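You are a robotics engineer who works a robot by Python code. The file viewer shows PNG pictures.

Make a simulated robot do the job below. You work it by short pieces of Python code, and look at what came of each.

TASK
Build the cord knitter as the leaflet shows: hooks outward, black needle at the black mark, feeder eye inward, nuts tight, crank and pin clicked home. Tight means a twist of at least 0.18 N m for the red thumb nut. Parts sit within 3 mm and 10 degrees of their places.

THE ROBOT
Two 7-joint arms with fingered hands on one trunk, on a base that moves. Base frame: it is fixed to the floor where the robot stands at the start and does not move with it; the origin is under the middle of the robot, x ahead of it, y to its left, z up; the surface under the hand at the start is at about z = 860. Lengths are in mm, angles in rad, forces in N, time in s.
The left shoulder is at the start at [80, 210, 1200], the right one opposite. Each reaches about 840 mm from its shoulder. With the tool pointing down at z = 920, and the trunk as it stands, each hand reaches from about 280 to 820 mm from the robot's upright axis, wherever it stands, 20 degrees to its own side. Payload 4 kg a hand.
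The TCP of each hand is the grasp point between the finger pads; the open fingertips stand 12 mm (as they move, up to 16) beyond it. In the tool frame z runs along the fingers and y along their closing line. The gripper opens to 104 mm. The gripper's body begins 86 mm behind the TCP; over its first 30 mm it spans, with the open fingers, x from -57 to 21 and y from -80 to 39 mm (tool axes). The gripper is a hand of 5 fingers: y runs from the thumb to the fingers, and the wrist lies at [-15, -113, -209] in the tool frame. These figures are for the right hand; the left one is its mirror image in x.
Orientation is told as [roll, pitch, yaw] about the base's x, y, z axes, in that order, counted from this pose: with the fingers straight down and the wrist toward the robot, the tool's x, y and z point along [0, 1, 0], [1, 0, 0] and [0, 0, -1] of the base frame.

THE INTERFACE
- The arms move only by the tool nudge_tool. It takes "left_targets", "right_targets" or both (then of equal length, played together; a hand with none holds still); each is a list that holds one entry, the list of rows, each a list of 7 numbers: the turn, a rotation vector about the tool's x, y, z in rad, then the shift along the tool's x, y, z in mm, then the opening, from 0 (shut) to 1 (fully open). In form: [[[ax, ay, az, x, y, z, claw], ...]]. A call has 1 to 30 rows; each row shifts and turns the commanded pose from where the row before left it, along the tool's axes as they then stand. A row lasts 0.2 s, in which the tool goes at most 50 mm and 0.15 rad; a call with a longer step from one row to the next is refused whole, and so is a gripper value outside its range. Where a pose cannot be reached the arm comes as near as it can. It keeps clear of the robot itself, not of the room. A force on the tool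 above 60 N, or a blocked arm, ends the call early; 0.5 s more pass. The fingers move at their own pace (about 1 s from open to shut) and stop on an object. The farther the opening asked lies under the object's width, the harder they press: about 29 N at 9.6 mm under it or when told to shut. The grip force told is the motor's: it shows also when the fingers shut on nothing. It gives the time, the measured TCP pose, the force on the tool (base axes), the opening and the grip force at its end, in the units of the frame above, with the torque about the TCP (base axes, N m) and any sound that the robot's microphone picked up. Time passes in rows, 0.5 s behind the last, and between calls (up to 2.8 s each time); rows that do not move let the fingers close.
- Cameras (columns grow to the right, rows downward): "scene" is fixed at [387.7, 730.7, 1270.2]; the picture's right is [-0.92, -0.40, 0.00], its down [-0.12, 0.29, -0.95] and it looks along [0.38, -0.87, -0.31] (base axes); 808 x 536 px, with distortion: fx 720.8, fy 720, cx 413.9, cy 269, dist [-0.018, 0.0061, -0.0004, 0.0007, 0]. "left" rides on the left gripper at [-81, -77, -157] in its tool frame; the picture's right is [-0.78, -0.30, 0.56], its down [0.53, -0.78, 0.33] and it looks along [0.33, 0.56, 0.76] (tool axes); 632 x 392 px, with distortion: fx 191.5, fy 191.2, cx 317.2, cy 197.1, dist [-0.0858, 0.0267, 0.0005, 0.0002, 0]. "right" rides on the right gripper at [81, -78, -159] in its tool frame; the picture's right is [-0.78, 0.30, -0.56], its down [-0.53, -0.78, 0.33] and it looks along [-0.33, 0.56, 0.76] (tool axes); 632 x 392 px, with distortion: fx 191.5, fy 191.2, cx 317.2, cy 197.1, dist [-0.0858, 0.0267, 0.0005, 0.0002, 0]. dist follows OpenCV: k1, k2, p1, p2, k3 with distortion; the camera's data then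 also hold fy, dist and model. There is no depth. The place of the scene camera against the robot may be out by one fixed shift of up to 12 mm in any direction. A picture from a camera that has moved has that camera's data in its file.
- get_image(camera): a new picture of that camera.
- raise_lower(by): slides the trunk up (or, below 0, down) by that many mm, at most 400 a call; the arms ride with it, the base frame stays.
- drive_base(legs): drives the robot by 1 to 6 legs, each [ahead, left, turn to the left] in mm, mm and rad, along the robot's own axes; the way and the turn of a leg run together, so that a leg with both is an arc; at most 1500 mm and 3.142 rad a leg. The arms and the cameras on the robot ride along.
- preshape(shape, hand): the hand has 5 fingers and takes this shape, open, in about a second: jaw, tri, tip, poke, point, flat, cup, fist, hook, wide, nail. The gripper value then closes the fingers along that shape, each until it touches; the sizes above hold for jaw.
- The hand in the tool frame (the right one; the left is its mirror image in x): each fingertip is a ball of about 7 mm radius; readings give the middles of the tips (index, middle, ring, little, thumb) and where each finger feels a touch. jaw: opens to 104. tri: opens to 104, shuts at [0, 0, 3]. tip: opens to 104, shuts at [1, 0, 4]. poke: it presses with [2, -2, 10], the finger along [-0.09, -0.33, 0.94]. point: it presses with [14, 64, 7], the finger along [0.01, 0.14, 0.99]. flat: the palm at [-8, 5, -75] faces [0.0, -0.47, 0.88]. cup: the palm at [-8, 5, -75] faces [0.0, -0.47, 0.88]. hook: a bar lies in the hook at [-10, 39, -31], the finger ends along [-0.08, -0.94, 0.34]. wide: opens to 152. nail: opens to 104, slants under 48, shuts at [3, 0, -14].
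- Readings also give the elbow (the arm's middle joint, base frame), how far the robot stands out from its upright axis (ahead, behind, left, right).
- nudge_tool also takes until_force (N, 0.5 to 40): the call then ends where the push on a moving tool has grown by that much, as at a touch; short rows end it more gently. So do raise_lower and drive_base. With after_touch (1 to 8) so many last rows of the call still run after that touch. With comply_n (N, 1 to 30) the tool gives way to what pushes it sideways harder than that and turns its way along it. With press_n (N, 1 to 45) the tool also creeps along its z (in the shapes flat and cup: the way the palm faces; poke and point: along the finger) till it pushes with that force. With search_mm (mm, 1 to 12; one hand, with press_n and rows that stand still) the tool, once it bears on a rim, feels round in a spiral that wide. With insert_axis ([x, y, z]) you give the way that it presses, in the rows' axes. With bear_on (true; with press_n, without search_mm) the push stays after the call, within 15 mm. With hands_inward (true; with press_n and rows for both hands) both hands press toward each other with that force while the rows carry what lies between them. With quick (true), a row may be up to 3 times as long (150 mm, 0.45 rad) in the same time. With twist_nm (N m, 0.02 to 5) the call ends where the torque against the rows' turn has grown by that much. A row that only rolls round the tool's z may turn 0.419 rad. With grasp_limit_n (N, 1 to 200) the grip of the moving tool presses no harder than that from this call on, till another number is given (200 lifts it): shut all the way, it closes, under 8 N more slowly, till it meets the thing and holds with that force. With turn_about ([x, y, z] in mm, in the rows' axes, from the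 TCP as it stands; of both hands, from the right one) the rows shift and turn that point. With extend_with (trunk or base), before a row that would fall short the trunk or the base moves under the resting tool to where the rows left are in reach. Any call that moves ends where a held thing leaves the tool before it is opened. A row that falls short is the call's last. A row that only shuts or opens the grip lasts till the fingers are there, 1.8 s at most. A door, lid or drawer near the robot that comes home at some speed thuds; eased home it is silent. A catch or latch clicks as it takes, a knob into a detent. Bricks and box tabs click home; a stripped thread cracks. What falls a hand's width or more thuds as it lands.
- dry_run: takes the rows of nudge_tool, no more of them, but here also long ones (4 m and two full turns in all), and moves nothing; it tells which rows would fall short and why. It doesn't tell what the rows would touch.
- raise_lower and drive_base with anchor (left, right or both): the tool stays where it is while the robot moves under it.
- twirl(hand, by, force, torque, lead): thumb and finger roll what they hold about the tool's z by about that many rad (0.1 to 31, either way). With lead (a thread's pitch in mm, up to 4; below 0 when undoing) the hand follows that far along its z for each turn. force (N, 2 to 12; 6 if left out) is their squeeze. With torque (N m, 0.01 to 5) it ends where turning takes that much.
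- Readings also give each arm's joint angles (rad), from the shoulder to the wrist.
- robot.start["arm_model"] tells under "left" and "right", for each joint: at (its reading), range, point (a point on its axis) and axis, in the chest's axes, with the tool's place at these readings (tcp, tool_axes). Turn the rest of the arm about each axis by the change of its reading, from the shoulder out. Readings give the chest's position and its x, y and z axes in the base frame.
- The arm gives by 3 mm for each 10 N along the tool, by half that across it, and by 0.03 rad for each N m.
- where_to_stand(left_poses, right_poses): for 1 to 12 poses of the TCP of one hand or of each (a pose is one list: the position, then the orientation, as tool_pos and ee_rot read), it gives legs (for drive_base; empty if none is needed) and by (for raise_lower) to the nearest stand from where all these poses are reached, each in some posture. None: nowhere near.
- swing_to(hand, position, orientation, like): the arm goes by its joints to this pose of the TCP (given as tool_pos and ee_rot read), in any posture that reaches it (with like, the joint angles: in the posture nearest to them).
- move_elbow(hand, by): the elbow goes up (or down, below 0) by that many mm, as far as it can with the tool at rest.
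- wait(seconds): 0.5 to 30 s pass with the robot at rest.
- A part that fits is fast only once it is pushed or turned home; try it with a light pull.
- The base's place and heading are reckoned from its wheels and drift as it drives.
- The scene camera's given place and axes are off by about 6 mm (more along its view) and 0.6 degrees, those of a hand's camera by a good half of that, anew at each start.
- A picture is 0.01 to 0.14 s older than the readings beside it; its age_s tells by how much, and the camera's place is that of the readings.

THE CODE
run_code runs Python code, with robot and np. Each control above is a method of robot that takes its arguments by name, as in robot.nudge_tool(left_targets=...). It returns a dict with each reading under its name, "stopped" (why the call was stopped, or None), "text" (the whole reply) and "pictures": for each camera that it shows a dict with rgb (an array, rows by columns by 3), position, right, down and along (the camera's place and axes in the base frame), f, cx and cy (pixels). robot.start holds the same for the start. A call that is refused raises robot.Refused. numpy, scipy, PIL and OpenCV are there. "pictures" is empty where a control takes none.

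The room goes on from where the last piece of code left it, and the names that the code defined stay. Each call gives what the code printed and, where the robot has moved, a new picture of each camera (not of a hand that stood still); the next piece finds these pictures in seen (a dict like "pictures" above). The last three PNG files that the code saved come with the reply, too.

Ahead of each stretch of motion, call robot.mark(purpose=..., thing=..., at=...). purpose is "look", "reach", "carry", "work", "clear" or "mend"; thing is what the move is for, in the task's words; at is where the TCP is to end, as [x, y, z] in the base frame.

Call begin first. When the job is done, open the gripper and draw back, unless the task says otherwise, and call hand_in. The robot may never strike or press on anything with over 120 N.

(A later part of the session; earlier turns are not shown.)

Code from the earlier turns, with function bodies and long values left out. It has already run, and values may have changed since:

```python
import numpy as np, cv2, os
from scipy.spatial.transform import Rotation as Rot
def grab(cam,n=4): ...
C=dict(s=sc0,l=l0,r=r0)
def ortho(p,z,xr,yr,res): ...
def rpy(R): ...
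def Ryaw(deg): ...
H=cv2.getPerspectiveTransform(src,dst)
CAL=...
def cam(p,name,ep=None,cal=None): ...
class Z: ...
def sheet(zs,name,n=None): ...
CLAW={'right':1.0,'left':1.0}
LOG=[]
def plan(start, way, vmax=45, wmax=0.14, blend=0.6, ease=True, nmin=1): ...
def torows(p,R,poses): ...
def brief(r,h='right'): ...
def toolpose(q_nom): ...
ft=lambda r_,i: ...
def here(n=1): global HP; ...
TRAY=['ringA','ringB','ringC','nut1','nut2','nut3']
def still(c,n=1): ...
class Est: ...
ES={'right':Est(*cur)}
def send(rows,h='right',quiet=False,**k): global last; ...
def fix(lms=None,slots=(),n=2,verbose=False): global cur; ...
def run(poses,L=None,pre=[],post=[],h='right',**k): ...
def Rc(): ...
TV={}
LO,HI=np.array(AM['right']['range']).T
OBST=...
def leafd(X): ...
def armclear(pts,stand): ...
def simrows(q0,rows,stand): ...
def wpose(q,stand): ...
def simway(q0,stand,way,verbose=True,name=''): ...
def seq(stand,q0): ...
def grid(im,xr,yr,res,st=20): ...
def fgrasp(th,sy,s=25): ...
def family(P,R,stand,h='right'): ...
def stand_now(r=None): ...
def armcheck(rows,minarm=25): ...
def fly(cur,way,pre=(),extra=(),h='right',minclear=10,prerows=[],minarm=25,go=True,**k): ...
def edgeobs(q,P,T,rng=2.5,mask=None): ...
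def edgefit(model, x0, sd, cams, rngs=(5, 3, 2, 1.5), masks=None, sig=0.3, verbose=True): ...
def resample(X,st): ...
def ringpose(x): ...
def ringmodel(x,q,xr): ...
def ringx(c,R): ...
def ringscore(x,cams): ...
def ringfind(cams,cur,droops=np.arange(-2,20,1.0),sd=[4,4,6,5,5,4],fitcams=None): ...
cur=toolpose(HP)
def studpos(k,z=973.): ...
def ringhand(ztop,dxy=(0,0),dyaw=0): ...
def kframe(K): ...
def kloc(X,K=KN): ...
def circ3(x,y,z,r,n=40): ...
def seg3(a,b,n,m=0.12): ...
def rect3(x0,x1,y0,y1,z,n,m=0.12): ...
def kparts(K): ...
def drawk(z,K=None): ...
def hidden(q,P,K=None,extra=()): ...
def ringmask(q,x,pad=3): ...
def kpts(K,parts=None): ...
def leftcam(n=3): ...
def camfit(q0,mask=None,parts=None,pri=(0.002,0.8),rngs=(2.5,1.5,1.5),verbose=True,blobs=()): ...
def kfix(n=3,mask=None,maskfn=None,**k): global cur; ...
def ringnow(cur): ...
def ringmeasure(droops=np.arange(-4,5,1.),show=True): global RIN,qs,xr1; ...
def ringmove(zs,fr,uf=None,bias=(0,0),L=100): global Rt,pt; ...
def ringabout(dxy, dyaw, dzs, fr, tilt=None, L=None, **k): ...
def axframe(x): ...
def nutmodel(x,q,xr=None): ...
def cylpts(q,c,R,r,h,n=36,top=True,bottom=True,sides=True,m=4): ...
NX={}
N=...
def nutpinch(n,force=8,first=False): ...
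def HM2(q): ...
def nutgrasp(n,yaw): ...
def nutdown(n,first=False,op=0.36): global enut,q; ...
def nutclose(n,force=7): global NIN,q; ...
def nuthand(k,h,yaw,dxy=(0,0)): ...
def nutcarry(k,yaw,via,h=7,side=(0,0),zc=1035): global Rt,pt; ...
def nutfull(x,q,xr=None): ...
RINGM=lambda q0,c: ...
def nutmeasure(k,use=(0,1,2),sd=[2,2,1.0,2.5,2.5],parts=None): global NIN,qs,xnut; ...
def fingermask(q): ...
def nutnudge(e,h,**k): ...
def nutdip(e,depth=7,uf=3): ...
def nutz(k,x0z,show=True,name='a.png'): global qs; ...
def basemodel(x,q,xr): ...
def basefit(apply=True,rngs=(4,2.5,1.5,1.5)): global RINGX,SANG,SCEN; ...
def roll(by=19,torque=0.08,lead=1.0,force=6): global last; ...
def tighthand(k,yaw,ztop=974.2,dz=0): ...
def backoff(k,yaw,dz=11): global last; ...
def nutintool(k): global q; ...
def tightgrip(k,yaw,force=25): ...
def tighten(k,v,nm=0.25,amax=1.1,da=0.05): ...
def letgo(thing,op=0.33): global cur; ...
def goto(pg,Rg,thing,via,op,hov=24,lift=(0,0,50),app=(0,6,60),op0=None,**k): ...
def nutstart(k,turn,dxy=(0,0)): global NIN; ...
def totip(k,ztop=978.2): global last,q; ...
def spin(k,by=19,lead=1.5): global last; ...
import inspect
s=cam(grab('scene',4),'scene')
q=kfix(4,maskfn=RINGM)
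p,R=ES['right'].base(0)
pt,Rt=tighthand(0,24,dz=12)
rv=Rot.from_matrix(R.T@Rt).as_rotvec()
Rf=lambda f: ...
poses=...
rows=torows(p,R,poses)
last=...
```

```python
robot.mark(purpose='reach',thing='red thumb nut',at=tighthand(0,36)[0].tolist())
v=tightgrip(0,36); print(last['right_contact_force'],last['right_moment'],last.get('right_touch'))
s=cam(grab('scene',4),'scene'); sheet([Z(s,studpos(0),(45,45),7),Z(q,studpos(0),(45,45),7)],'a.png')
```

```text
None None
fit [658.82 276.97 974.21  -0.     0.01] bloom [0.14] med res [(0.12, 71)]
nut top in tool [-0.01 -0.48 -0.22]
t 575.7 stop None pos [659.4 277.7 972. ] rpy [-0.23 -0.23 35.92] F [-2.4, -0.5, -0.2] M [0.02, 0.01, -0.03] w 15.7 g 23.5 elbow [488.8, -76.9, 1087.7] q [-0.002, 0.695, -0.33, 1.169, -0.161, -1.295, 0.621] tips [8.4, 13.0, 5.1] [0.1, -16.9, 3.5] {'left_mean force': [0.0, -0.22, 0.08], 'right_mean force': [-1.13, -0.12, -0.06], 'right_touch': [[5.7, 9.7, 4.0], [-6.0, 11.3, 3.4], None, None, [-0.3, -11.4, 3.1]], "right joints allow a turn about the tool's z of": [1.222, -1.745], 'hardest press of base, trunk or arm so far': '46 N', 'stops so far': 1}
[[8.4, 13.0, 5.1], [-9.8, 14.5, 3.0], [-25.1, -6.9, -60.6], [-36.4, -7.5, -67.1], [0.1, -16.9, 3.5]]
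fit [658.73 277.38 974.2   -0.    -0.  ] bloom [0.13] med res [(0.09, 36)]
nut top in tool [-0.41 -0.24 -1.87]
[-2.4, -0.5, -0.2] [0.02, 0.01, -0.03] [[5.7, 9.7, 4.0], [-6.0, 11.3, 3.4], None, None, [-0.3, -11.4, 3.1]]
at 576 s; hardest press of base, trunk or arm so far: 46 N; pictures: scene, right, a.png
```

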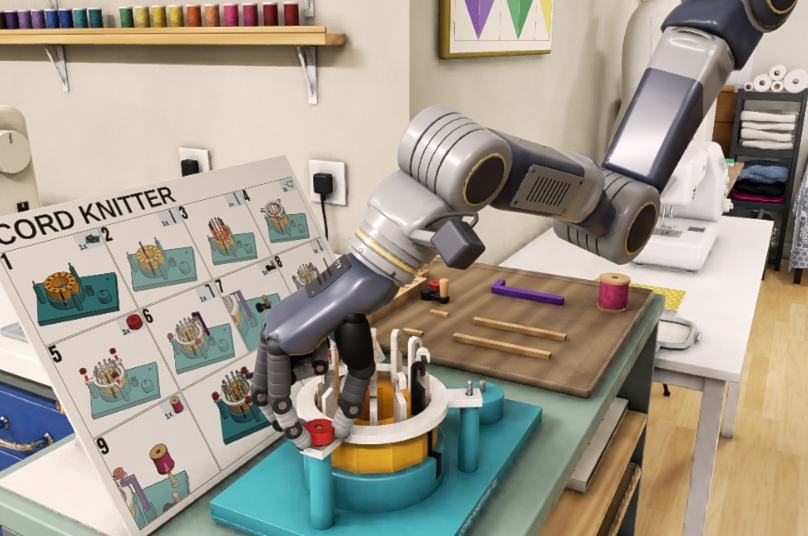

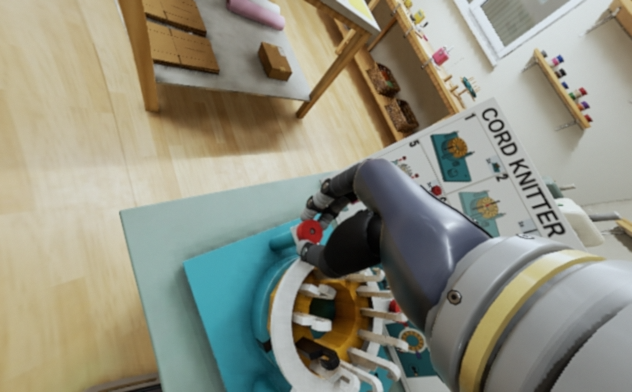

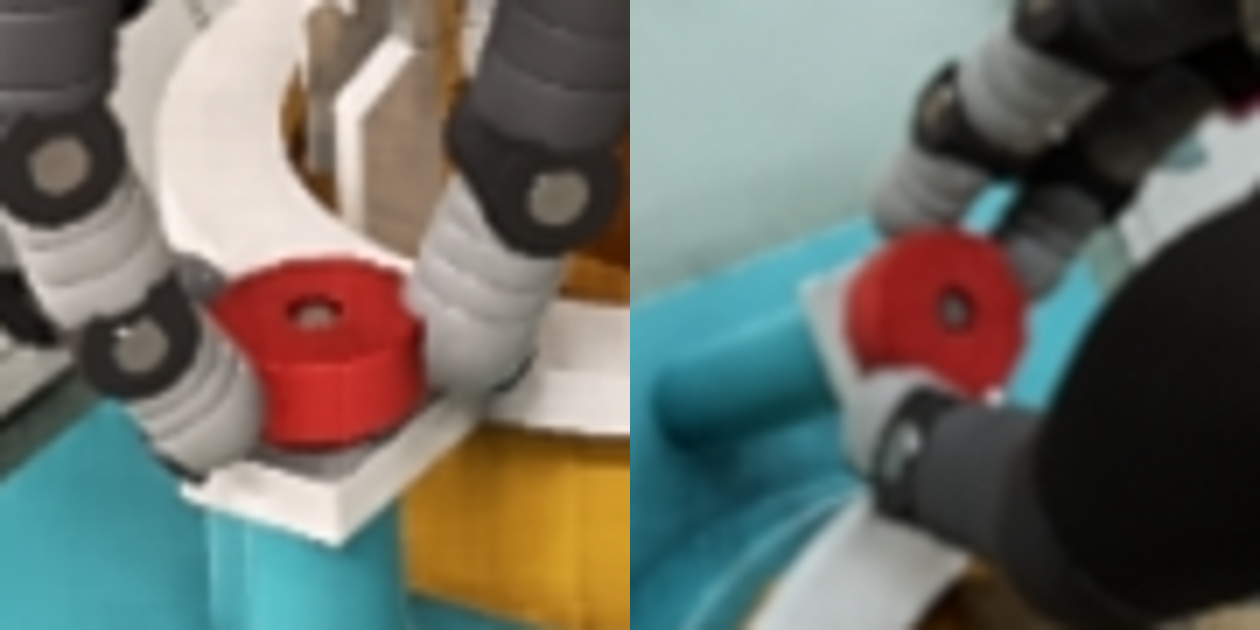

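```python
r=tighten(0,v[:2],nm=0.25,amax=1.15); print(r['text'])
```

```text
arm: err 0.0 clear 58 (needles) lim 0.34 elbow [ 469.   30. 1184.] q [-0.28  1.11 -0.19  0.41 -0.47 -1.67  1.8 ]
t 578.6 stop stopped in row 8 (right hand): the torque grew by the amount asked; the commanded pose is now the measured one pos [658.5 278.9 972.9] rpy [ 0.29 -0.34 15.47] F [-0.3, 1.9, 1.0] M [0.02, -0.02, 0.27] w 12.8 g 25.5 elbow [477.7, -51.8, 1100.2] q [-0.11, 0.761, -0.302, 1.052, -0.34, -1.431, 1.018] tips [7.8, 13.5, 3.8] [-3.9, -17.1, 2.5] {'right_touch': [[5.4, 10.7, 4.1], [-8.6, 11.2, 3.6], None, None, [-2.4, -12.3, 2.8]], "right joints allow a turn about the tool's z of": [0.873, -2.269], 'hardest press of base, trunk or arm so far': '46 N', 'stops so far': 1, 'stopped in row 8 (right hand)': 'the torque grew by the amount asked; the commanded pose is now the measured one'}
turned 0.36 rad
t: 578.6
left_tool_pos: [420.2, 380.3, 1313.9]
left_ee_rot: [0.001, 0.003, 0.933]
left_contact_force: [0.1, -0.2, 0.4]
left_moment: [0.04, 0.0, -0.02]
left_gripper_width: 104.0
left_grasp_force: 0.1
left_shape: jaw
left_fingertips: [[-5.9, 58.0, 3.3], [11.5, 59.2, 4.0], [28.1, 60.1, 0.4], [43.1, 57.3, -19.0], [-0.5, -58.6, 1.7]]
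left_joint angles: [0.251, 1.52, -0.703, 1.37, 0.71, -1.932, 0.634]
left_elbow: [139.8, 318.2, 1301.0]
right_tool_pos: [658.5, 278.9, 972.9]
right_ee_rot: [0.005, -0.006, 0.27]
right_contact_force: [-0.3, 1.9, 1.0]
right_moment: [0.02, -0.02, 0.27]
right_gripper_width: 12.8
right_grasp_force: 25.5
right_shape: tri
right_fingertips: [[7.8, 13.5, 3.8], [-9.8, 14.5, 3.0], [-25.0, -3.7, -66.4], [-37.5, -6.2, -70.3], [-3.9, -17.1, 2.5]]
right_touch: [[5.4, 10.7, 4.1], [-8.6, 11.2, 3.6], -, -, [-2.4, -12.3, 2.8]]
right_joint angles: [-0.11, 0.761, -0.302, 1.052, -0.34, -1.431, 1.018]
right_elbow: [477.7, -51.8, 1100.2]
right joints allow a turn about the tool's z of: [0.873, -2.269]
trunk travel left (down, up): [-705.0, 135.0]
robot x, y, heading: [157.5, -155.5, 0.933]
stands out: [687.0, 270.0, 371.0, 281.0]
chest position: [163.2, -148.7, 1329.8]
chest axes: [[0.5972, 0.8021, -0.0036], [-0.8021, 0.5972, -0.0003], [0.0019, 0.0031, 1.0]]
hardest press of base, trunk or arm so far: 46 N
stops so far: 1
stopped in row 8 (right hand): the torque grew by the amount asked; the commanded pose is now the measured one
at 579 s; hardest press of base, trunk or arm so far: 46 N; pictures: scene, right
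```

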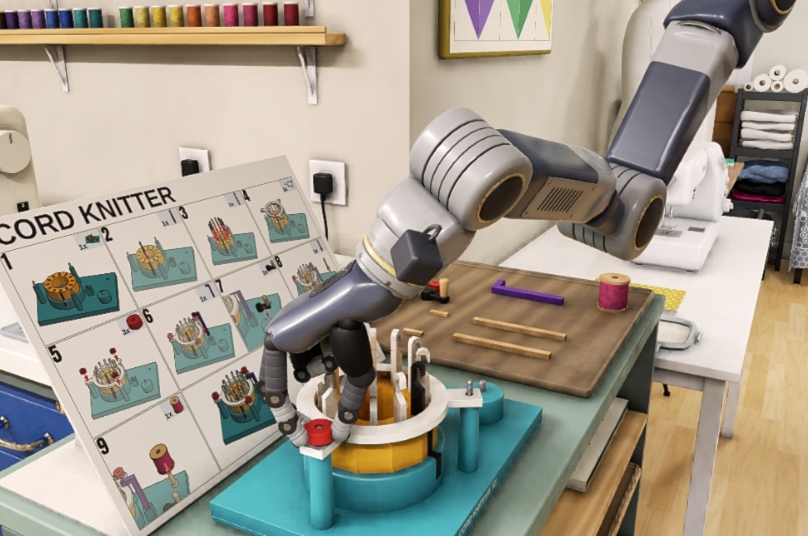

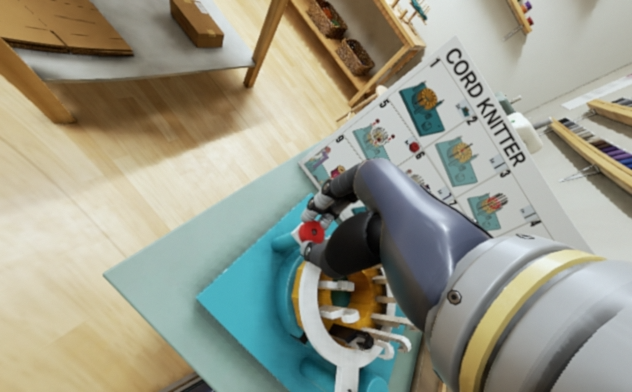

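```python
letgo('red thumb nut'); basefit(); xa=nutz(0,974.3); print(cur, NX['nut2'])
print(OBST)
```

```text
None 36.0 [-0.4, 0.8, 0.0] [-0.02, 0.02, 0.01]
fit [650.41 189.53  84.84] bloom [-0.09  0.05] med res [(0.06, 72), (0.16, 52)]
base now [650.41 189.57  84.85] change [-0.01 -0.09  0.02] total [-0.19 -2.63 -0.9 ]
fit [658.11 276.64 975.51  -0.07   0.01] bloom [0.24] med res [(0.2, 69)]
nut top z 975.51 in tool [-0.83 -0.36 -2.78] hand [658.25 277.56 972.74]
(array([658.25, 277.56, 972.74]), array([[-0.26,  0.97,  0.  ],
       [ 0.97,  0.26,  0.  ],
       [ 0.  ,  0.  , -1.  ]])) [ 785.6  -350.98  880.97    0.     -0.     12.73    9.16    2.87]
{'spool': (array([ 498., -381.,  869.]), array([ 498., -381.,  905.]), 27), 'pin': (array([ 836.5, -400. ,  869. ]), array([ 836.5, -400. ,  948. ]), 8), 'needles': (array([650.41, 189.57, 900.  ]), array([650.41, 189.57, 975.  ]), 62)}
at 580 s; hardest press of base, trunk or arm so far: 46 N; pictures: scene, right, a.png
```

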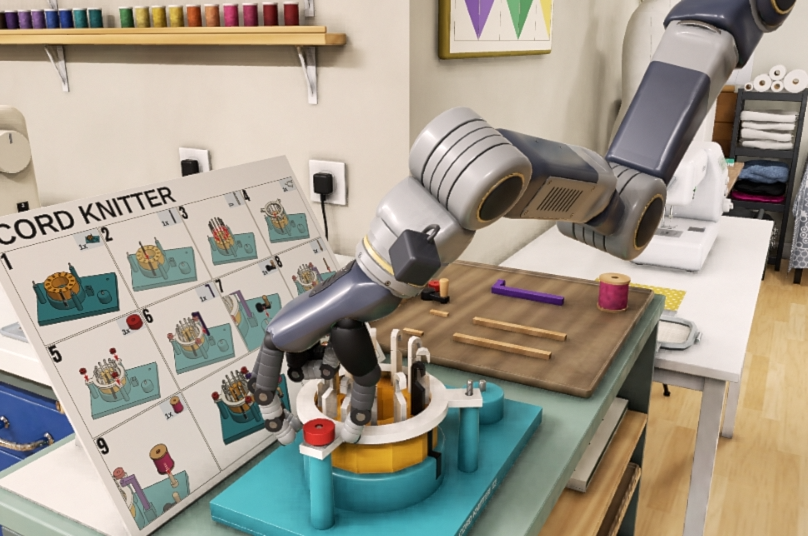

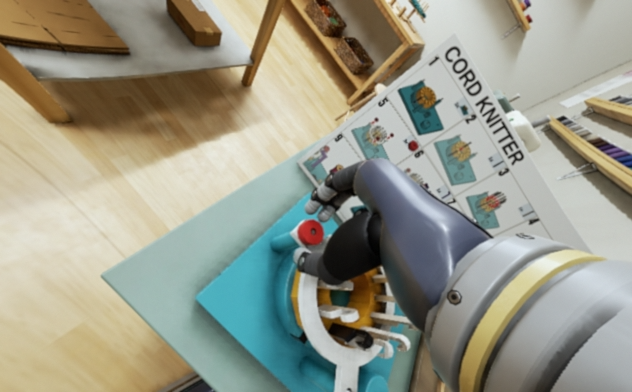

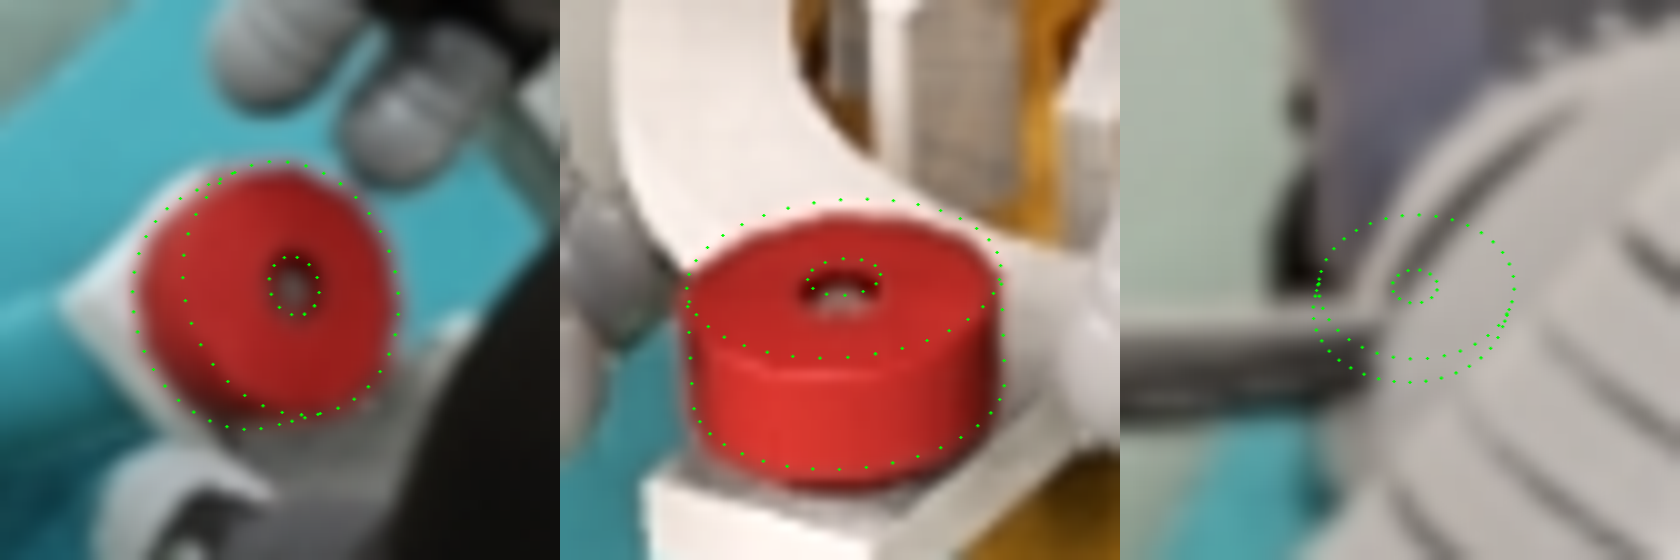

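```python
xr=(735,865); yr=(-425,-280); res=0.25
ims=[]
for k,z in (('F5p',881),('nut3d',881),('ringh2',881),('F5p',890),('nut3d',890),('ringh2',890)):
    im=grid(ortho(TV[k],z,xr,yr,res),xr,yr,res,10); cv2.putText(im,'%s z%d'%(k,z),(60,50),0,0.6,(255,255,255),1); ims.append(im)
sheet(ims,'a.png',3)
```

```text
at 580 s; hardest press of base, trunk or arm so far: 46 N; pictures: a.png
```

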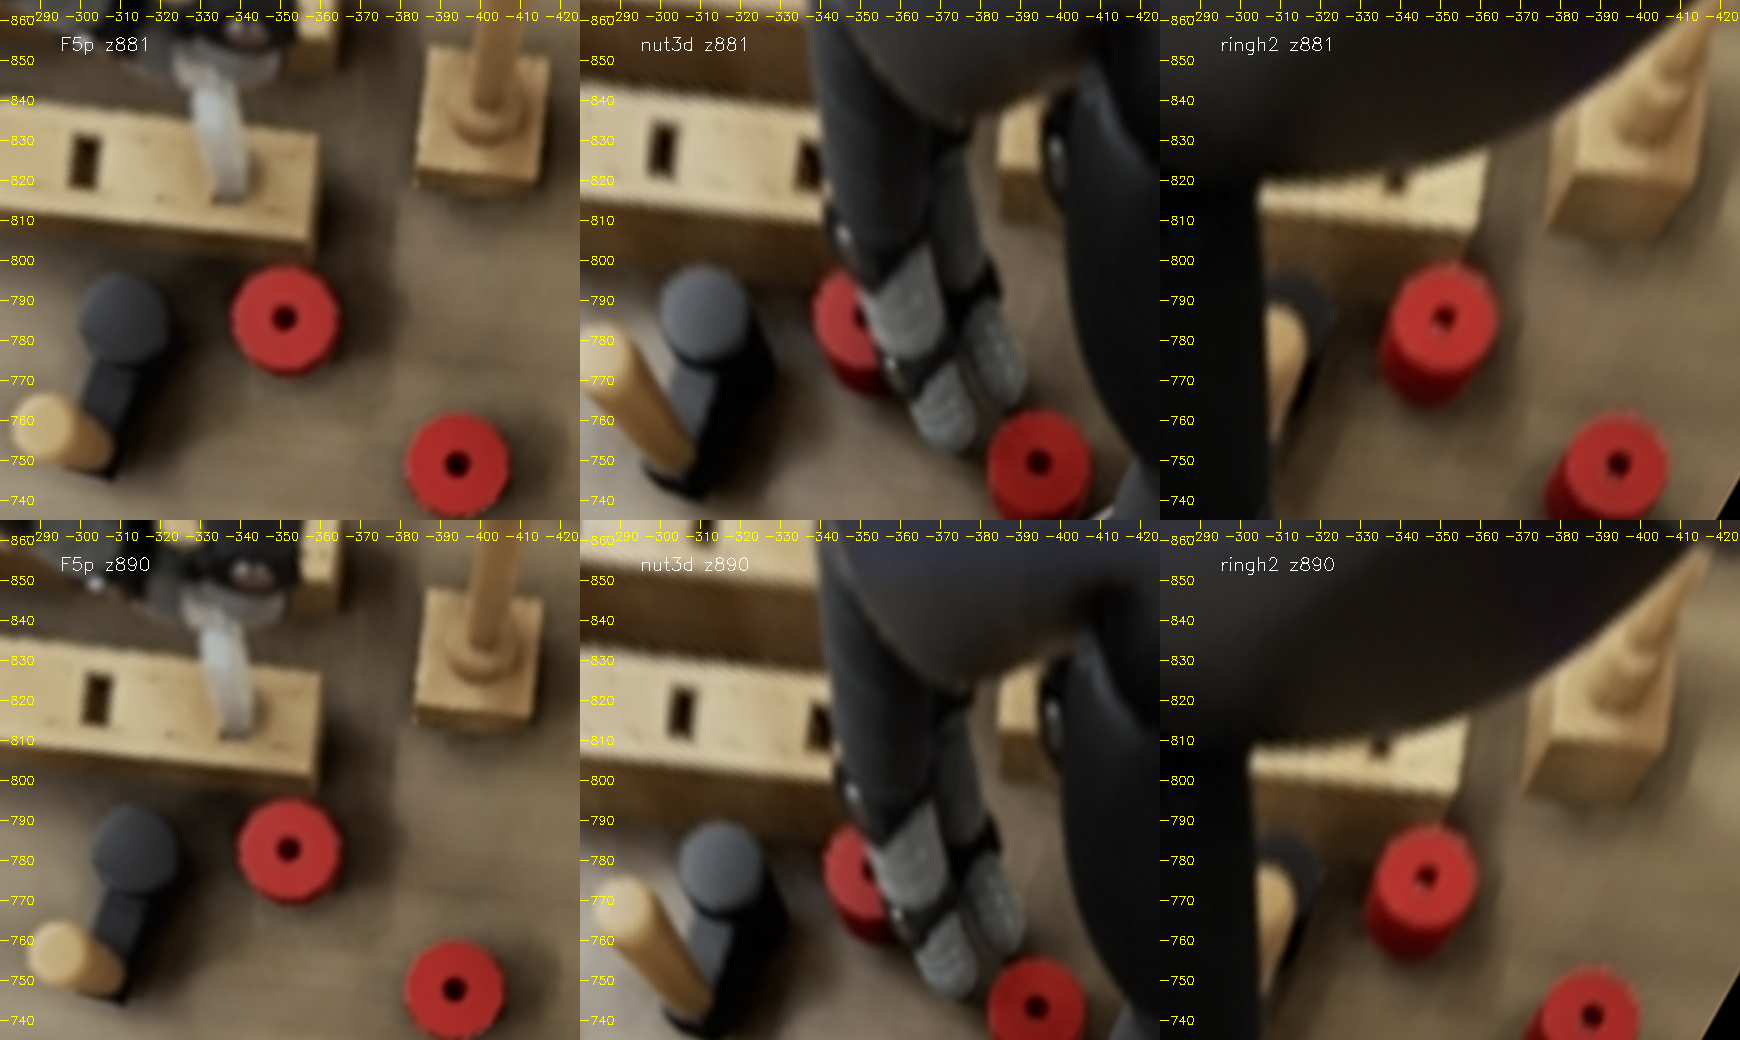

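```python
for rows,k,r in LOG:
    if r['right_shape']=='tri' and r['right_grasp_force']<2 and r['right_gripper_width']<45: print(rows[-1][6],r['right_gripper_width'],[r['right_fingertips'][i] for i in (0,1,4)])
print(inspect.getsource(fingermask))
C=np.array([803.5,-359.3]); H=np.array([785,-311.5]); N=NX['nut2'][:2]
def rackd(p):
    d=p-C; a=np.radians(-6); u=d@[np.cos(a),np.sin(a)]; v=d@[-np.sin(a),np.cos(a)]
    return np.hypot(max(-u,0),max(-v,0))
for yaw in (-45,-50,-55,-60,-65,-70,-75):
    R=Ryaw(yaw); out=[]
    for t in ((8,21),(-9,22),(0,-23)):
        p=N+(R@[t[0],t[1],0])[:2]; out.append((round(rackd(p)-7,1),round(np.linalg.norm(p-H)-18,1),round(np.linalg.norm(p-N)-19.7,1)))
    print(yaw,out)
```

```text
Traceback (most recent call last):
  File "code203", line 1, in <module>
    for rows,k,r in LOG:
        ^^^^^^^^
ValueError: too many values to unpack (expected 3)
at 580 s; hardest press of base, trunk or arm so far: 46 N; pictures: none, as the robot has not moved
```

```python
for e_ in LOG:
    if len(e_)!=3: continue
    rows,k,r=e_
    if isinstance(r,dict) and r.get('right_shape')=='tri' and r['right_grasp_force']<2 and r['right_gripper_width']<45: print(rows[-1][6],r['right_gripper_width'],[r['right_fingertips'][i] for i in (0,1,4)])
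C_=np.array([803.5,-359.3]); H_=np.array([785,-311.5]); N_=NX['nut2'][:2]
def rackd(p):
    d=p-C_; a=np.radians(-6); u=d@[np.cos(a),np.sin(a)]; v=d@[-np.sin(a),np.cos(a)]
    return np.hypot(max(-u,0),max(-v,0))
for yaw in (-45,-50,-55,-60,-65,-70,-75):
    R=Ryaw(yaw); out=[]
    for t in ((8,21),(-9,22),(0,-23)):
        p=N_+(R@[t[0],t[1],0])[:2]; out.append((round(rackd(p)-7,1),round(np.linalg.norm(p-H_)-18,1),round(np.linalg.norm(p-N_)-19.7,1)))
    print(yaw,np.array(out).tolist())
```

```text
0.40000000000000013 42.4 [[9.2, 26.5, 4.0], [-9.0, 28.3, 3.7], [0.1, -28.9, 3.6]]
0.33 34.8 [[9.0, 24.1, 3.9], [-9.3, 24.1, 3.8], [0.0, -24.8, 2.4]]
0.33 32.9 [[9.3, 25.4, 5.3], [-9.3, 23.9, 3.6], [-0.2, -25.1, 2.7]]
0.36 37.4 [[9.6, 24.7, 3.3], [-9.3, 25.1, 4.0], [-0.7, -26.3, 2.8]]
0.33 40.3 [[8.5, 24.6, 3.6], [-9.1, 24.9, 3.5], [1.2, -30.4, 3.2]]
0.33 34.9 [[8.9, 23.9, 4.7], [-7.2, 23.7, 4.5], [0.3, -24.8, 2.7]]
0.37 38.1 [[9.2, 25.9, 3.9], [-8.2, 26.3, 3.5], [0.1, -26.9, 2.8]]
0.36 37.9 [[8.7, 25.5, 4.0], [-8.2, 26.3, 3.5], [0.1, -26.9, 2.8]]
0.33 35.5 [[9.9, 25.5, 4.1], [-8.7, 25.2, 4.2], [0.1, -27.0, 4.2]]
0.33 36.0 [[9.3, 24.4, 4.4], [-8.7, 24.6, 3.5], [-0.5, -26.2, 3.2]]
-45 [[-6.4, 35.0, 2.8], [9.1, 44.2, 4.1], [29.5, 10.0, 3.3]]
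-50 [[-4.6, 36.3, 2.8], [10.8, 44.6, 4.1], [28.2, 8.1, 3.3]]
-55 [[-2.8, 37.5, 2.8], [12.5, 44.9, 4.1], [26.8, 6.2, 3.3]]
-60 [[-1.1, 38.6, 2.8], [14.2, 45.1, 4.1], [25.2, 4.4, 3.3]]
-65 [[0.5, 39.6, 2.8], [15.8, 45.2, 4.1], [23.5, 2.7, 3.3]]
-70 [[2.2, 40.5, 2.8], [17.3, 45.2, 4.1], [21.8, 1.3, 3.3]]
-75 [[4.0, 41.3, 2.8], [18.9, 45.1, 4.1], [19.9, 0.1, 3.3]]
at 580 s; hardest press of base, trunk or arm so far: 46 N; pictures: none, as the robot has not moved
```

```python
Rg=Ryaw(-67); pg=np.r_[NX['nut2'][:2],879.5]-Rg@[2.5,-0.3,0]; print(pg)
st=stand_now(); q0=last['right_joint angles']
qa=simway(q0,st,[((658,277,1040),Ryaw(15)),((650,60,1050),Ryaw(-5)),((700,-200,1010),Ryaw(-40)),(pg+[0,0,60],Rg),(pg,Rg)],name='to nut')
for yw in (-35,-50,-70,-90,-110):
    qb=simway(qa,st,[(pg+[0,0,60],Rg),((690,-200,1010),Ryaw((yw-67)/2)),((590,50,1040),Ryaw(yw)),(studpos(1,1030),Ryaw(yw)),(studpos(1,985),Ryaw(yw))],name='stud yaw %d'%yw)
print(LO,HI,studpos(1))
```

```text
[ 783.41 -352.23  879.5 ]
to nut     err 0.0 clear 71 table    lim 0.07 elbow [ 433. -201. 1039.] q [ 0.82  0.26  0.29  1.42 -0.62 -1.32  1.04]
stud yaw -35 err 0.1 clear 71 table    lim 0.01 elbow [ 325.  -39. 1094.] q [-0.85  0.7   0.71  1.31 -1.12 -1.86  1.48]
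stud yaw -50 err 0.0 clear 72 table    lim 0.01 elbow [ 314.   -7. 1124.] q [-0.85  0.84  0.88  1.17 -1.27 -1.89  1.69]
stud yaw -70 err 0.0 clear 74 table    lim 0.01 elbow [ 317.   31. 1169.] q [-0.8   1.02  1.1   0.99 -1.44 -1.92  1.99]
stud yaw -90 err 0.0 clear 76 table    lim 0.01 elbow [ 337.   61. 1217.] q [-0.7   1.19  1.36  0.84 -1.6  -1.93  2.32]
stud yaw -110 err 0.0 clear 71 needles  lim 0.01 elbow [ 369.   77. 1256.] q [-0.59  1.3   1.61  0.74 -1.71 -1.93  2.66]
[-1.87 -1.15 -2.57  0.03 -2.86 -2.01 -3.  ] [1.87 2.16 2.57 2.57 2.86 2.01 3.  ] [570.74 152.67 973.  ]
at 580 s; hardest press of base, trunk or arm so far: 46 N; pictures: none, as the robot has not moved
```

```python
def simway2(q0,stand,way):
    p,R=wpose(q0,stand); poses=plan((p,R,0),[(np.array(a,float),b,0) for a,b in way],vmax=40,wmax=0.14,blend=0,ease=False); o=simrows(q0,torows(p,R,poses),stand)
    for x,ps in zip(o['all'],poses): print(ps[0].round(),x[0].round(2),round(x[2],1))
    return o['q']
qb=simway2(qa,st,[(pg+[0,0,60],Rg),((690,-200,990),Ryaw(-50)),((590,50,1010),Ryaw(-36)),(studpos(1,1005),Ryaw(-36)),(studpos(1,985),Ryaw(-36)),(studpos(1,976),Ryaw(-36)),(studpos(1,976),Ryaw(-74))])
poses=goto(pg,Rg,'red thumb nut',via=[(652,120,1052,0.2),(700,-200,1010,0.68)],op=0.33,hov=21,lift=(0,4,66),app=(-4,6,60),go=False)
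for p_,R_,c in poses: print(p_.round(),np.degrees(rpy(R_)).round(),round(c,2))
```

```text
[ 783. -352.  919.] [ 0.82  0.29  0.29  1.52 -0.62 -1.43  0.96] 0.0
[ 773. -336.  945.] [ 0.79  0.28  0.27  1.63 -0.61 -1.52  0.92] 0.0
[ 753. -303.  956.] [ 0.72  0.2   0.23  1.75 -0.6  -1.58  0.93] 0.0
[ 733. -270.  967.] [ 0.65  0.14  0.19  1.86 -0.6  -1.65  0.94] 0.0
[ 713. -238.  978.] [ 0.58  0.09  0.13  1.95 -0.61 -1.72  0.97] 0.0
[ 693. -205.  988.] [ 0.51  0.06  0.07  2.02 -0.63 -1.79  1.  ] 0.0
[ 677. -169.  993.] [ 0.43  0.06 -0.01  2.04 -0.66 -1.87  1.07] 0.0
[ 663. -132.  995.] [ 0.35  0.08 -0.08  2.03 -0.69 -1.94  1.15] 0.0
[648. -95. 998.] [ 0.03  0.12  0.1   2.   -0.74 -2.    1.21] 0.0
[ 633.  -58. 1001.] [-0.52  0.2   0.58  1.96 -0.85 -1.99  1.2 ] 0.0
[ 618.  -21. 1004.] [-0.75  0.3   0.74  1.9  -0.95 -1.98  1.2 ] 0.0
[ 603.   16. 1007.] [-0.78  0.37  0.69  1.82 -0.99 -1.99  1.24] 0.0
[ 589.   54. 1010.] [-0.81  0.45  0.65  1.72 -1.03 -1.99  1.28] 0.0
[ 582.   93. 1008.] [-0.8   0.55  0.63  1.58 -1.06 -1.98  1.35] 0.0
[ 575.  132. 1006.] [-0.79  0.65  0.61  1.42 -1.08 -1.95  1.43] 0.0
[571. 153. 986.] [-0.79  0.68  0.61  1.3  -1.07 -1.9   1.52] 0.0
[571. 153. 976.] [-0.78  0.71  0.64  1.23 -1.08 -1.92  1.63] 0.0
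[571. 153. 976.] [-0.75  0.76  0.66  1.15 -1.1  -1.96  1.75] 0.0
[571. 153. 976.] [-0.73  0.82  0.71  1.08 -1.13 -2.    1.87] 0.0
[571. 153. 976.] [-0.74  0.89  0.84  1.01 -1.21 -1.99  1.98] 0.0
[571. 153. 976.] [-0.73  0.97  0.95  0.94 -1.29 -2.    2.09] 0.0
19 rows; leaflet clearance 117; every row is in reach
arm: err 0.0 clear 71 (table) lim 0.05 elbow [ 434. -201. 1039.] q [ 0.82  0.26  0.29  1.51 -0.61 -1.4   0.99]
[658. 278. 982.] [ 0. -0. 15.] 0.33
[ 658.  279. 1007.] [ 0. -0. 15.] 0.33
[ 658.  267. 1039.] [ 0. -0. 14.] 0.33
[ 656.  223. 1043.] [ 0. -0. 10.] 0.33
[ 654.  178. 1047.] [ 0. -0.  5.] 0.33
[ 653.  133. 1051.] [ 0. -0.  0.] 0.33
[ 657.   88. 1048.] [ 0. -0. -5.] 0.33
[ 663.   44. 1042.] [  0.  -0. -10.] 0.33
[ 670.   -0. 1036.] [  0.  -0. -16.] 0.33
[ 677.  -45. 1030.] [  0.  -0. -21.] 0.33
[ 683.  -89. 1025.] [  0.  -0. -27.] 0.33
[ 690. -134. 1019.] [  0.  -0. -32.] 0.33
[ 697. -178. 1013.] [  0.  -0. -38.] 0.33
[ 710. -219. 1001.] [  0.  -0. -44.] 0.33
[ 730. -255.  983.] [  0.  -0. -51.] 0.33
[ 750. -292.  966.] [  0.  -0. -57.] 0.33
[ 770. -329.  948.] [  0.  -0. -64.] 0.33
[ 782. -350.  916.] [  0.   0. -67.] 0.33
[ 783. -352.  900.] [  0.   0. -67.] 0.33
at 580 s; hardest press of base, trunk or arm so far: 46 N; pictures: scene
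```

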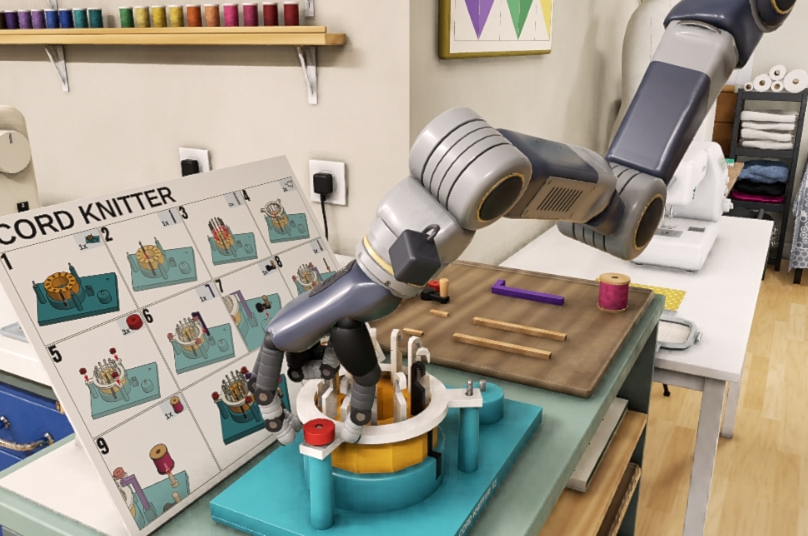

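```python
r=goto(pg,Rg,'red thumb nut',via=[(652,120,1052,0.2),(700,-200,1010,0.68)],op=0.28,hov=22,lift=(0,4,66),app=(-4,6,60))
print(list(CAL['L'].keys()))
q=fix(lms=['nut2'],verbose=True); print(cur[0]-pg, TRAY)
TV['nut2h']=q
z=Z(q,NX['nut2'][:3],(50,50),8).dot(nutmodel(NX['nut2'][:5],q)[0],(0,255,0),1).dot(np.array([[803.5,-359.3,883],[785,-311.5,882.5]]),(255,0,255),2)
for i in (0,1,4): z.ball(cur[0]+cur[1]@ft(last,i),7,(0,0,255))
sheet([z,Z(cam(grab('scene',3),'scene'),NX['nut2'][:3],(50,50),8)],'a.png')
```

```text
19 rows; leaflet clearance 118; every row is in reach
arm: err 0.0 clear 71 (table) lim 0.05 elbow [ 434. -201. 1039.] q [ 0.82  0.26  0.29  1.51 -0.61 -1.4   0.99]
t 584.9 stop None pos [ 778.9 -350.4  901. ] rpy [ -0.06   0.11 -67.21] F [-0.4, -0.4, -0.3] M [-0.01, 0.02, -0.01] w 30.5 g 0.0 elbow [433.0, -197.9, 1033.6] q [0.761, 0.264, 0.354, 1.511, -0.625, -1.391, 0.981] tips [9.3, 22.2, 4.2] [0.1, -23.9, 2.7] {"right joints allow a turn about the tool's z of": [2.269, -3.84], 'hardest press of base, trunk or arm so far': '46 N', 'stops so far': 1}
['F5top', 'blacktop', 'c1', 'c2', 'c3', 'handle', 'lfBR', 'lfTR', 'nut1', 'nut2', 'nut3', 'pinhole', 'pintop', 'ringA', 'ringB', 'ringC', 'shaft', 'socket', 'spool', 'stud1', 'stud2', 'stud3']
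pnp [ 0.05 -0.04  0.01] [ 0.77 -0.03 -0.12] res {'nut2': 0.03}
[-3.9   2.09 22.29] ['nut2']
at 585 s; hardest press of base, trunk or arm so far: 46 N; pictures: scene, right, a.png
```

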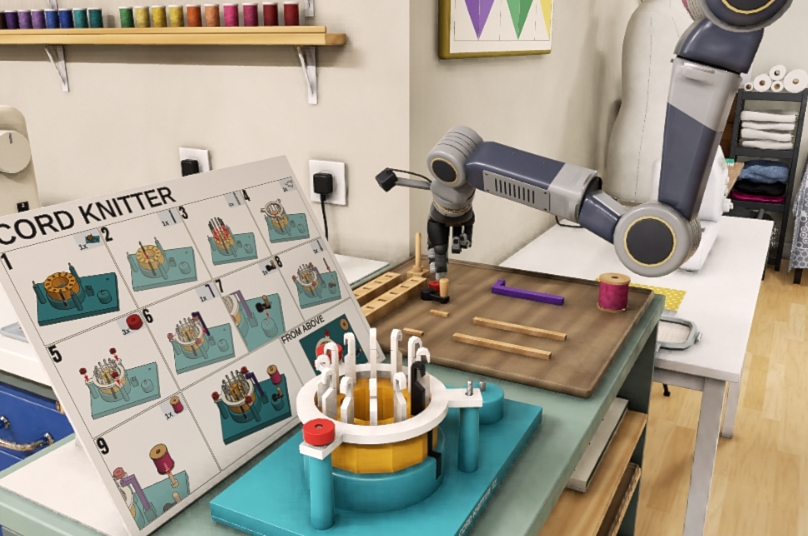

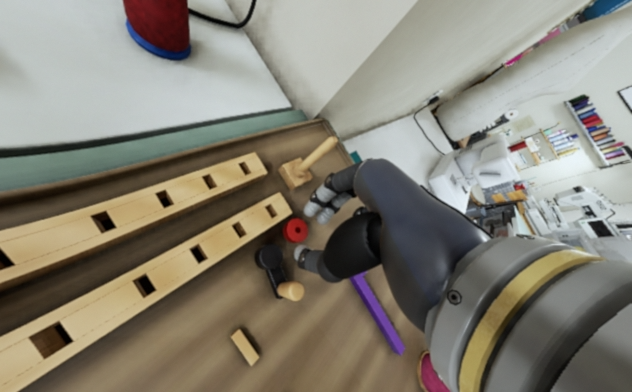

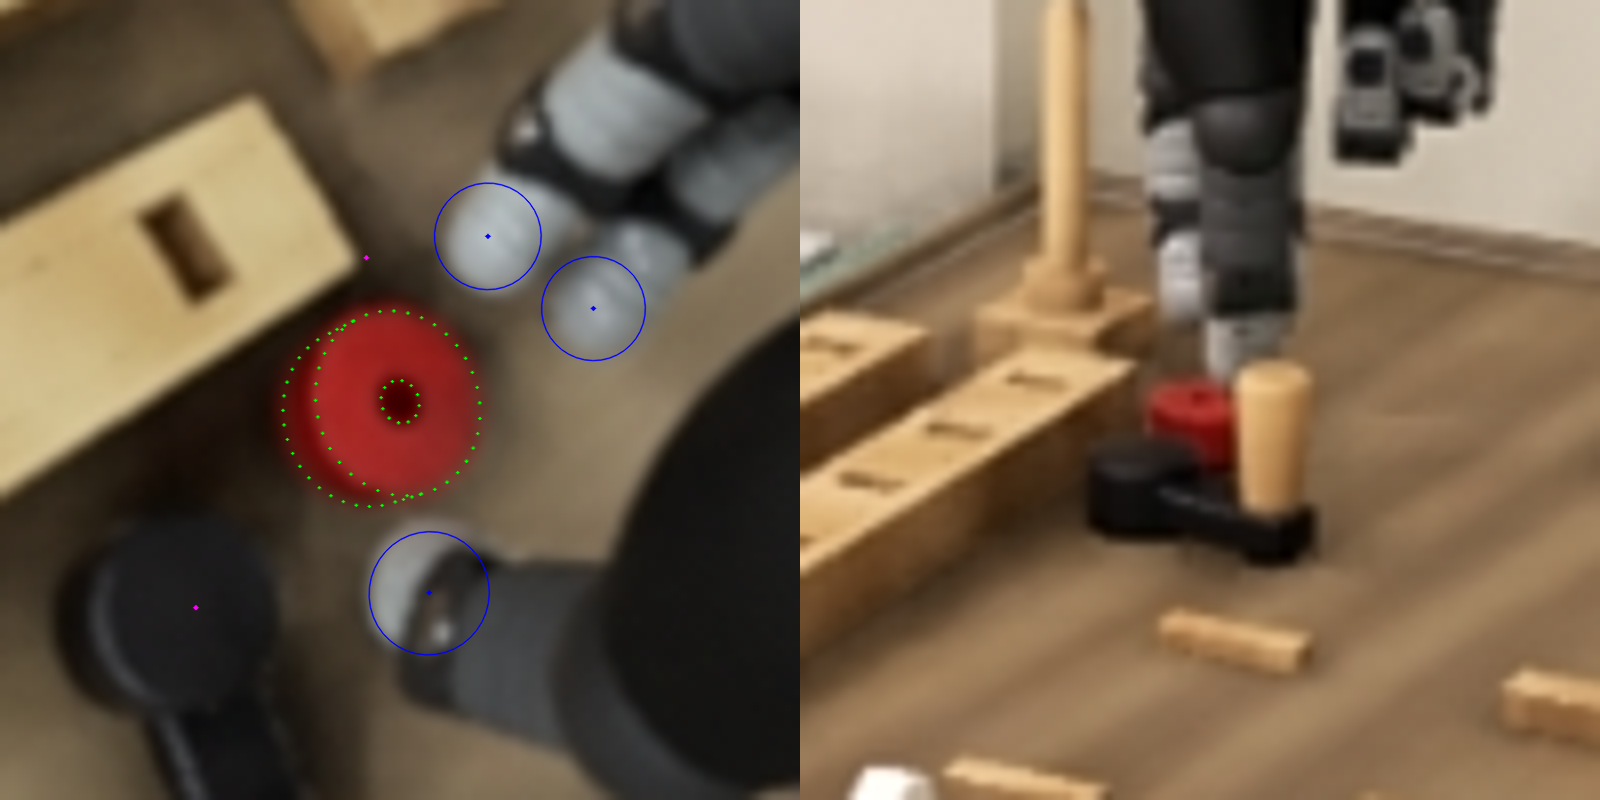

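```python
Rg=Ryaw(-65); pg=np.r_[NX['nut2'][:2],879.7]-Rg@[2.0,-2.2,0]
b=ES['right'].base(0); print(b[0],cur[0]); ES['right']=Est(cur[0],Rc()); ES['right'].L=0
p,R=cur[0],Rc(); d=pg-p; rv=Rot.from_matrix(R.T@Rg).as_rotvec(); Rf=lambda f:R@Rot.from_rotvec(f*rv).as_matrix()
r=run([(p+[l*d[0],l*d[1],a*d[2]],Rf(l),0.28) for a,l in ((0.1,0.55),(0.28,0.95),(0.5,1),(0.72,1),(0.9,1),(1,1))],L=5,until_force=3)
n='nut2'
q=fix(lms=['nut2'],verbose=True); x=edgefit(nutmodel,NX[n][:5],[2,2,0.7,.01,.01],[q],rngs=(2,1.5,1.2),masks=[HM2(q)])
enut=cur[1].T@(x[:3]-cur[0]); print('err',cur[0]-pg,'nut top in tool',enut,r['right_contact_force'],r.get('right_touch'),r['right_fingertips'])
z=Z(q,x[:3],(40,40),10).dot(nutmodel(x,q)[0],(0,255,0),1)
for i in (0,1,4): z.ball(cur[0]+cur[1]@ft(last,i),7,(0,0,255))
TV['nut2d']=q
sheet([z,Z(cam(grab('scene',3),'scene'),x[:3],(40,40),10)],'a.png')
```

```text
[ 779.5  -350.34  901.5 ] [ 779.51 -350.14  901.79]
t 586.5 stop None pos [ 784.  -353.8  877.6] rpy [ -0.23   0.17 -65.26] F [-1.3, -0.3, 0.7] M [0.01, 0.01, 0.01] w 30.5 g 0.0 elbow [433.1, -197.1, 1036.9] q [0.775, 0.258, 0.358, 1.44, -0.618, -1.306, 0.981] tips [9.3, 22.2, 4.2] [0.1, -23.9, 2.7] {'right_touch': [None, None, None, None, [4.3, -25.2, 12.1]], "right joints allow a turn about the tool's z of": [2.094, -3.84], 'hardest press of base, trunk or arm so far': '46 N', 'stops so far': 1}
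pnp [ 0.05 -0.04  0.01] [ 1.07 -0.07 -0.15] res {'nut2': 0.03}
fit [ 786.11 -351.06  881.44   -0.     -0.  ] bloom [-0.09] med res [(0.15, 72)]
err [ 0.5   0.29 -0.55] nut top in tool [ 1.83 -1.87 -2.3 ] [-1.3, -0.3, 0.7] [None, None, None, None, [4.3, -25.2, 12.1]] [[9.3, 22.2, 4.2], [-8.8, 21.6, 3.9], [-25.0, -7.3, -56.7], [-37.2, -8.3, -61.4], [0.1, -23.9, 2.7]]
at 587 s; hardest press of base, trunk or arm so far: 46 N; pictures: scene, right, a.png
```

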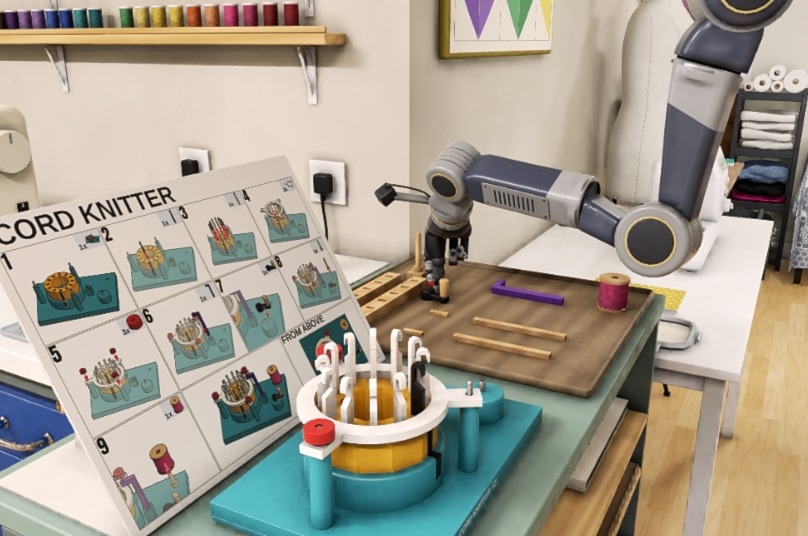

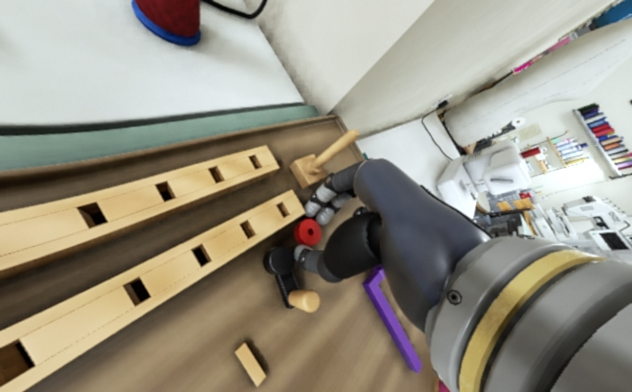

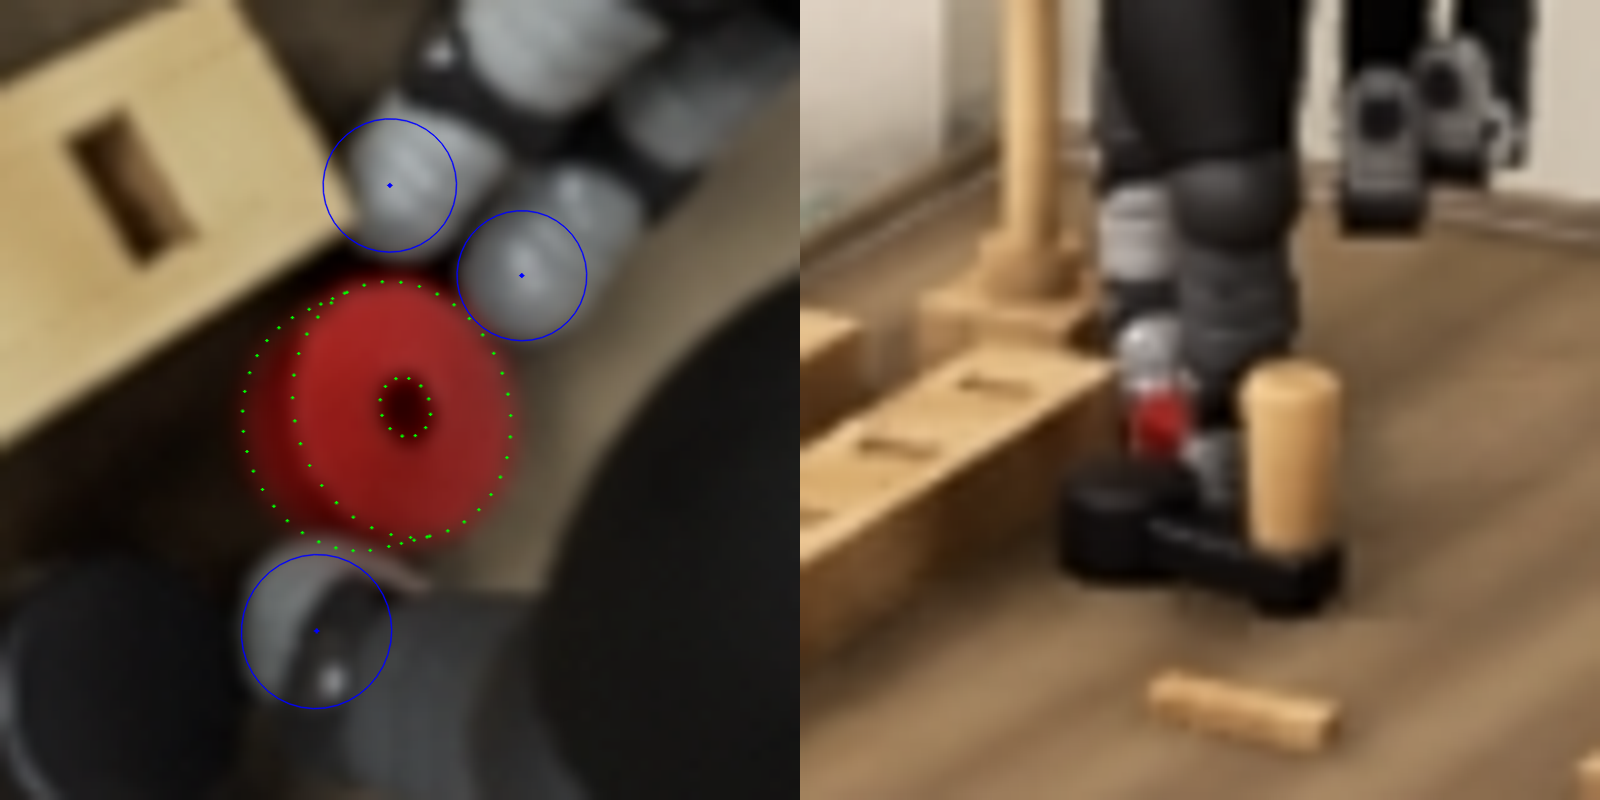

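```python
r=send([[0,0,0,0.9,-0.8,-1.1,0.27]]+still(0.0),grasp_limit_n=7); print(r['right_fingertips'],r.get('right_touch'))
TRAY.clear()
here(3); q=cam(HP,'right'); cur=toolpose(HP)
x=edgefit(nutmodel,np.r_[cur[0]+cur[1]@[0.5,-0.8,-1.2],0,0],[2,2,0.7,4,4],[q],rngs=(3,2,1.5,1.2),masks=[HM2(q)])
NIN=(cur[1].T@(x[:3]-cur[0]),cur[1].T@axframe(x)[1][:,2]); print('nut top in tool',NIN)
z=Z(q,x[:3],(34,34),10).dot(nutmodel(x,q)[0],(0,255,0),1)
for i in (0,1,4): z.ball(cur[0]+cur[1]@ft(last,i),7,(0,0,255))
sheet([z,Z(cam(grab('scene',3),'scene'),x[:3],(34,34),10)],'a.png')
```

```text
t 587.8 stop None pos [ 784.4 -354.3  879.5] rpy [ -0.23   0.17 -65.26] F [0.0, -1.1, -1.0] M [0.02, 0.01, 0.01] w 23.3 g 4.8 elbow [433.1, -197.1, 1036.9] q [0.775, 0.26, 0.358, 1.443, -0.618, -1.309, 0.977] tips [8.0, 19.6, 3.9] [0.0, -16.9, 3.2] {'right_touch': [[5.8, 14.0, 4.4], [-5.4, 12.1, 3.3], None, None, [1.2, -10.9, 3.4]], "right joints allow a turn about the tool's z of": [2.094, -3.84], 'hardest press of base, trunk or arm so far': '46 N', 'stops so far': 1}
[[8.0, 19.6, 3.9], [-9.5, 17.8, 3.0], [-25.6, -6.8, -60.6], [-36.3, -8.5, -66.6], [0.0, -16.9, 3.2]] [[5.8, 14.0, 4.4], [-5.4, 12.1, 3.3], None, None, [1.2, -10.9, 3.4]]
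fit [ 786.9  -354.27  880.29   -3.48    4.53] bloom [-0.02] med res [(0.15, 53)]
nut top in tool (array([ 1.93,  2.04, -1.4 ]), array([ 0.09, -0.02, -1.  ]))
at 588 s; hardest press of base, trunk or arm so far: 46 N; pictures: scene, right, a.png
```

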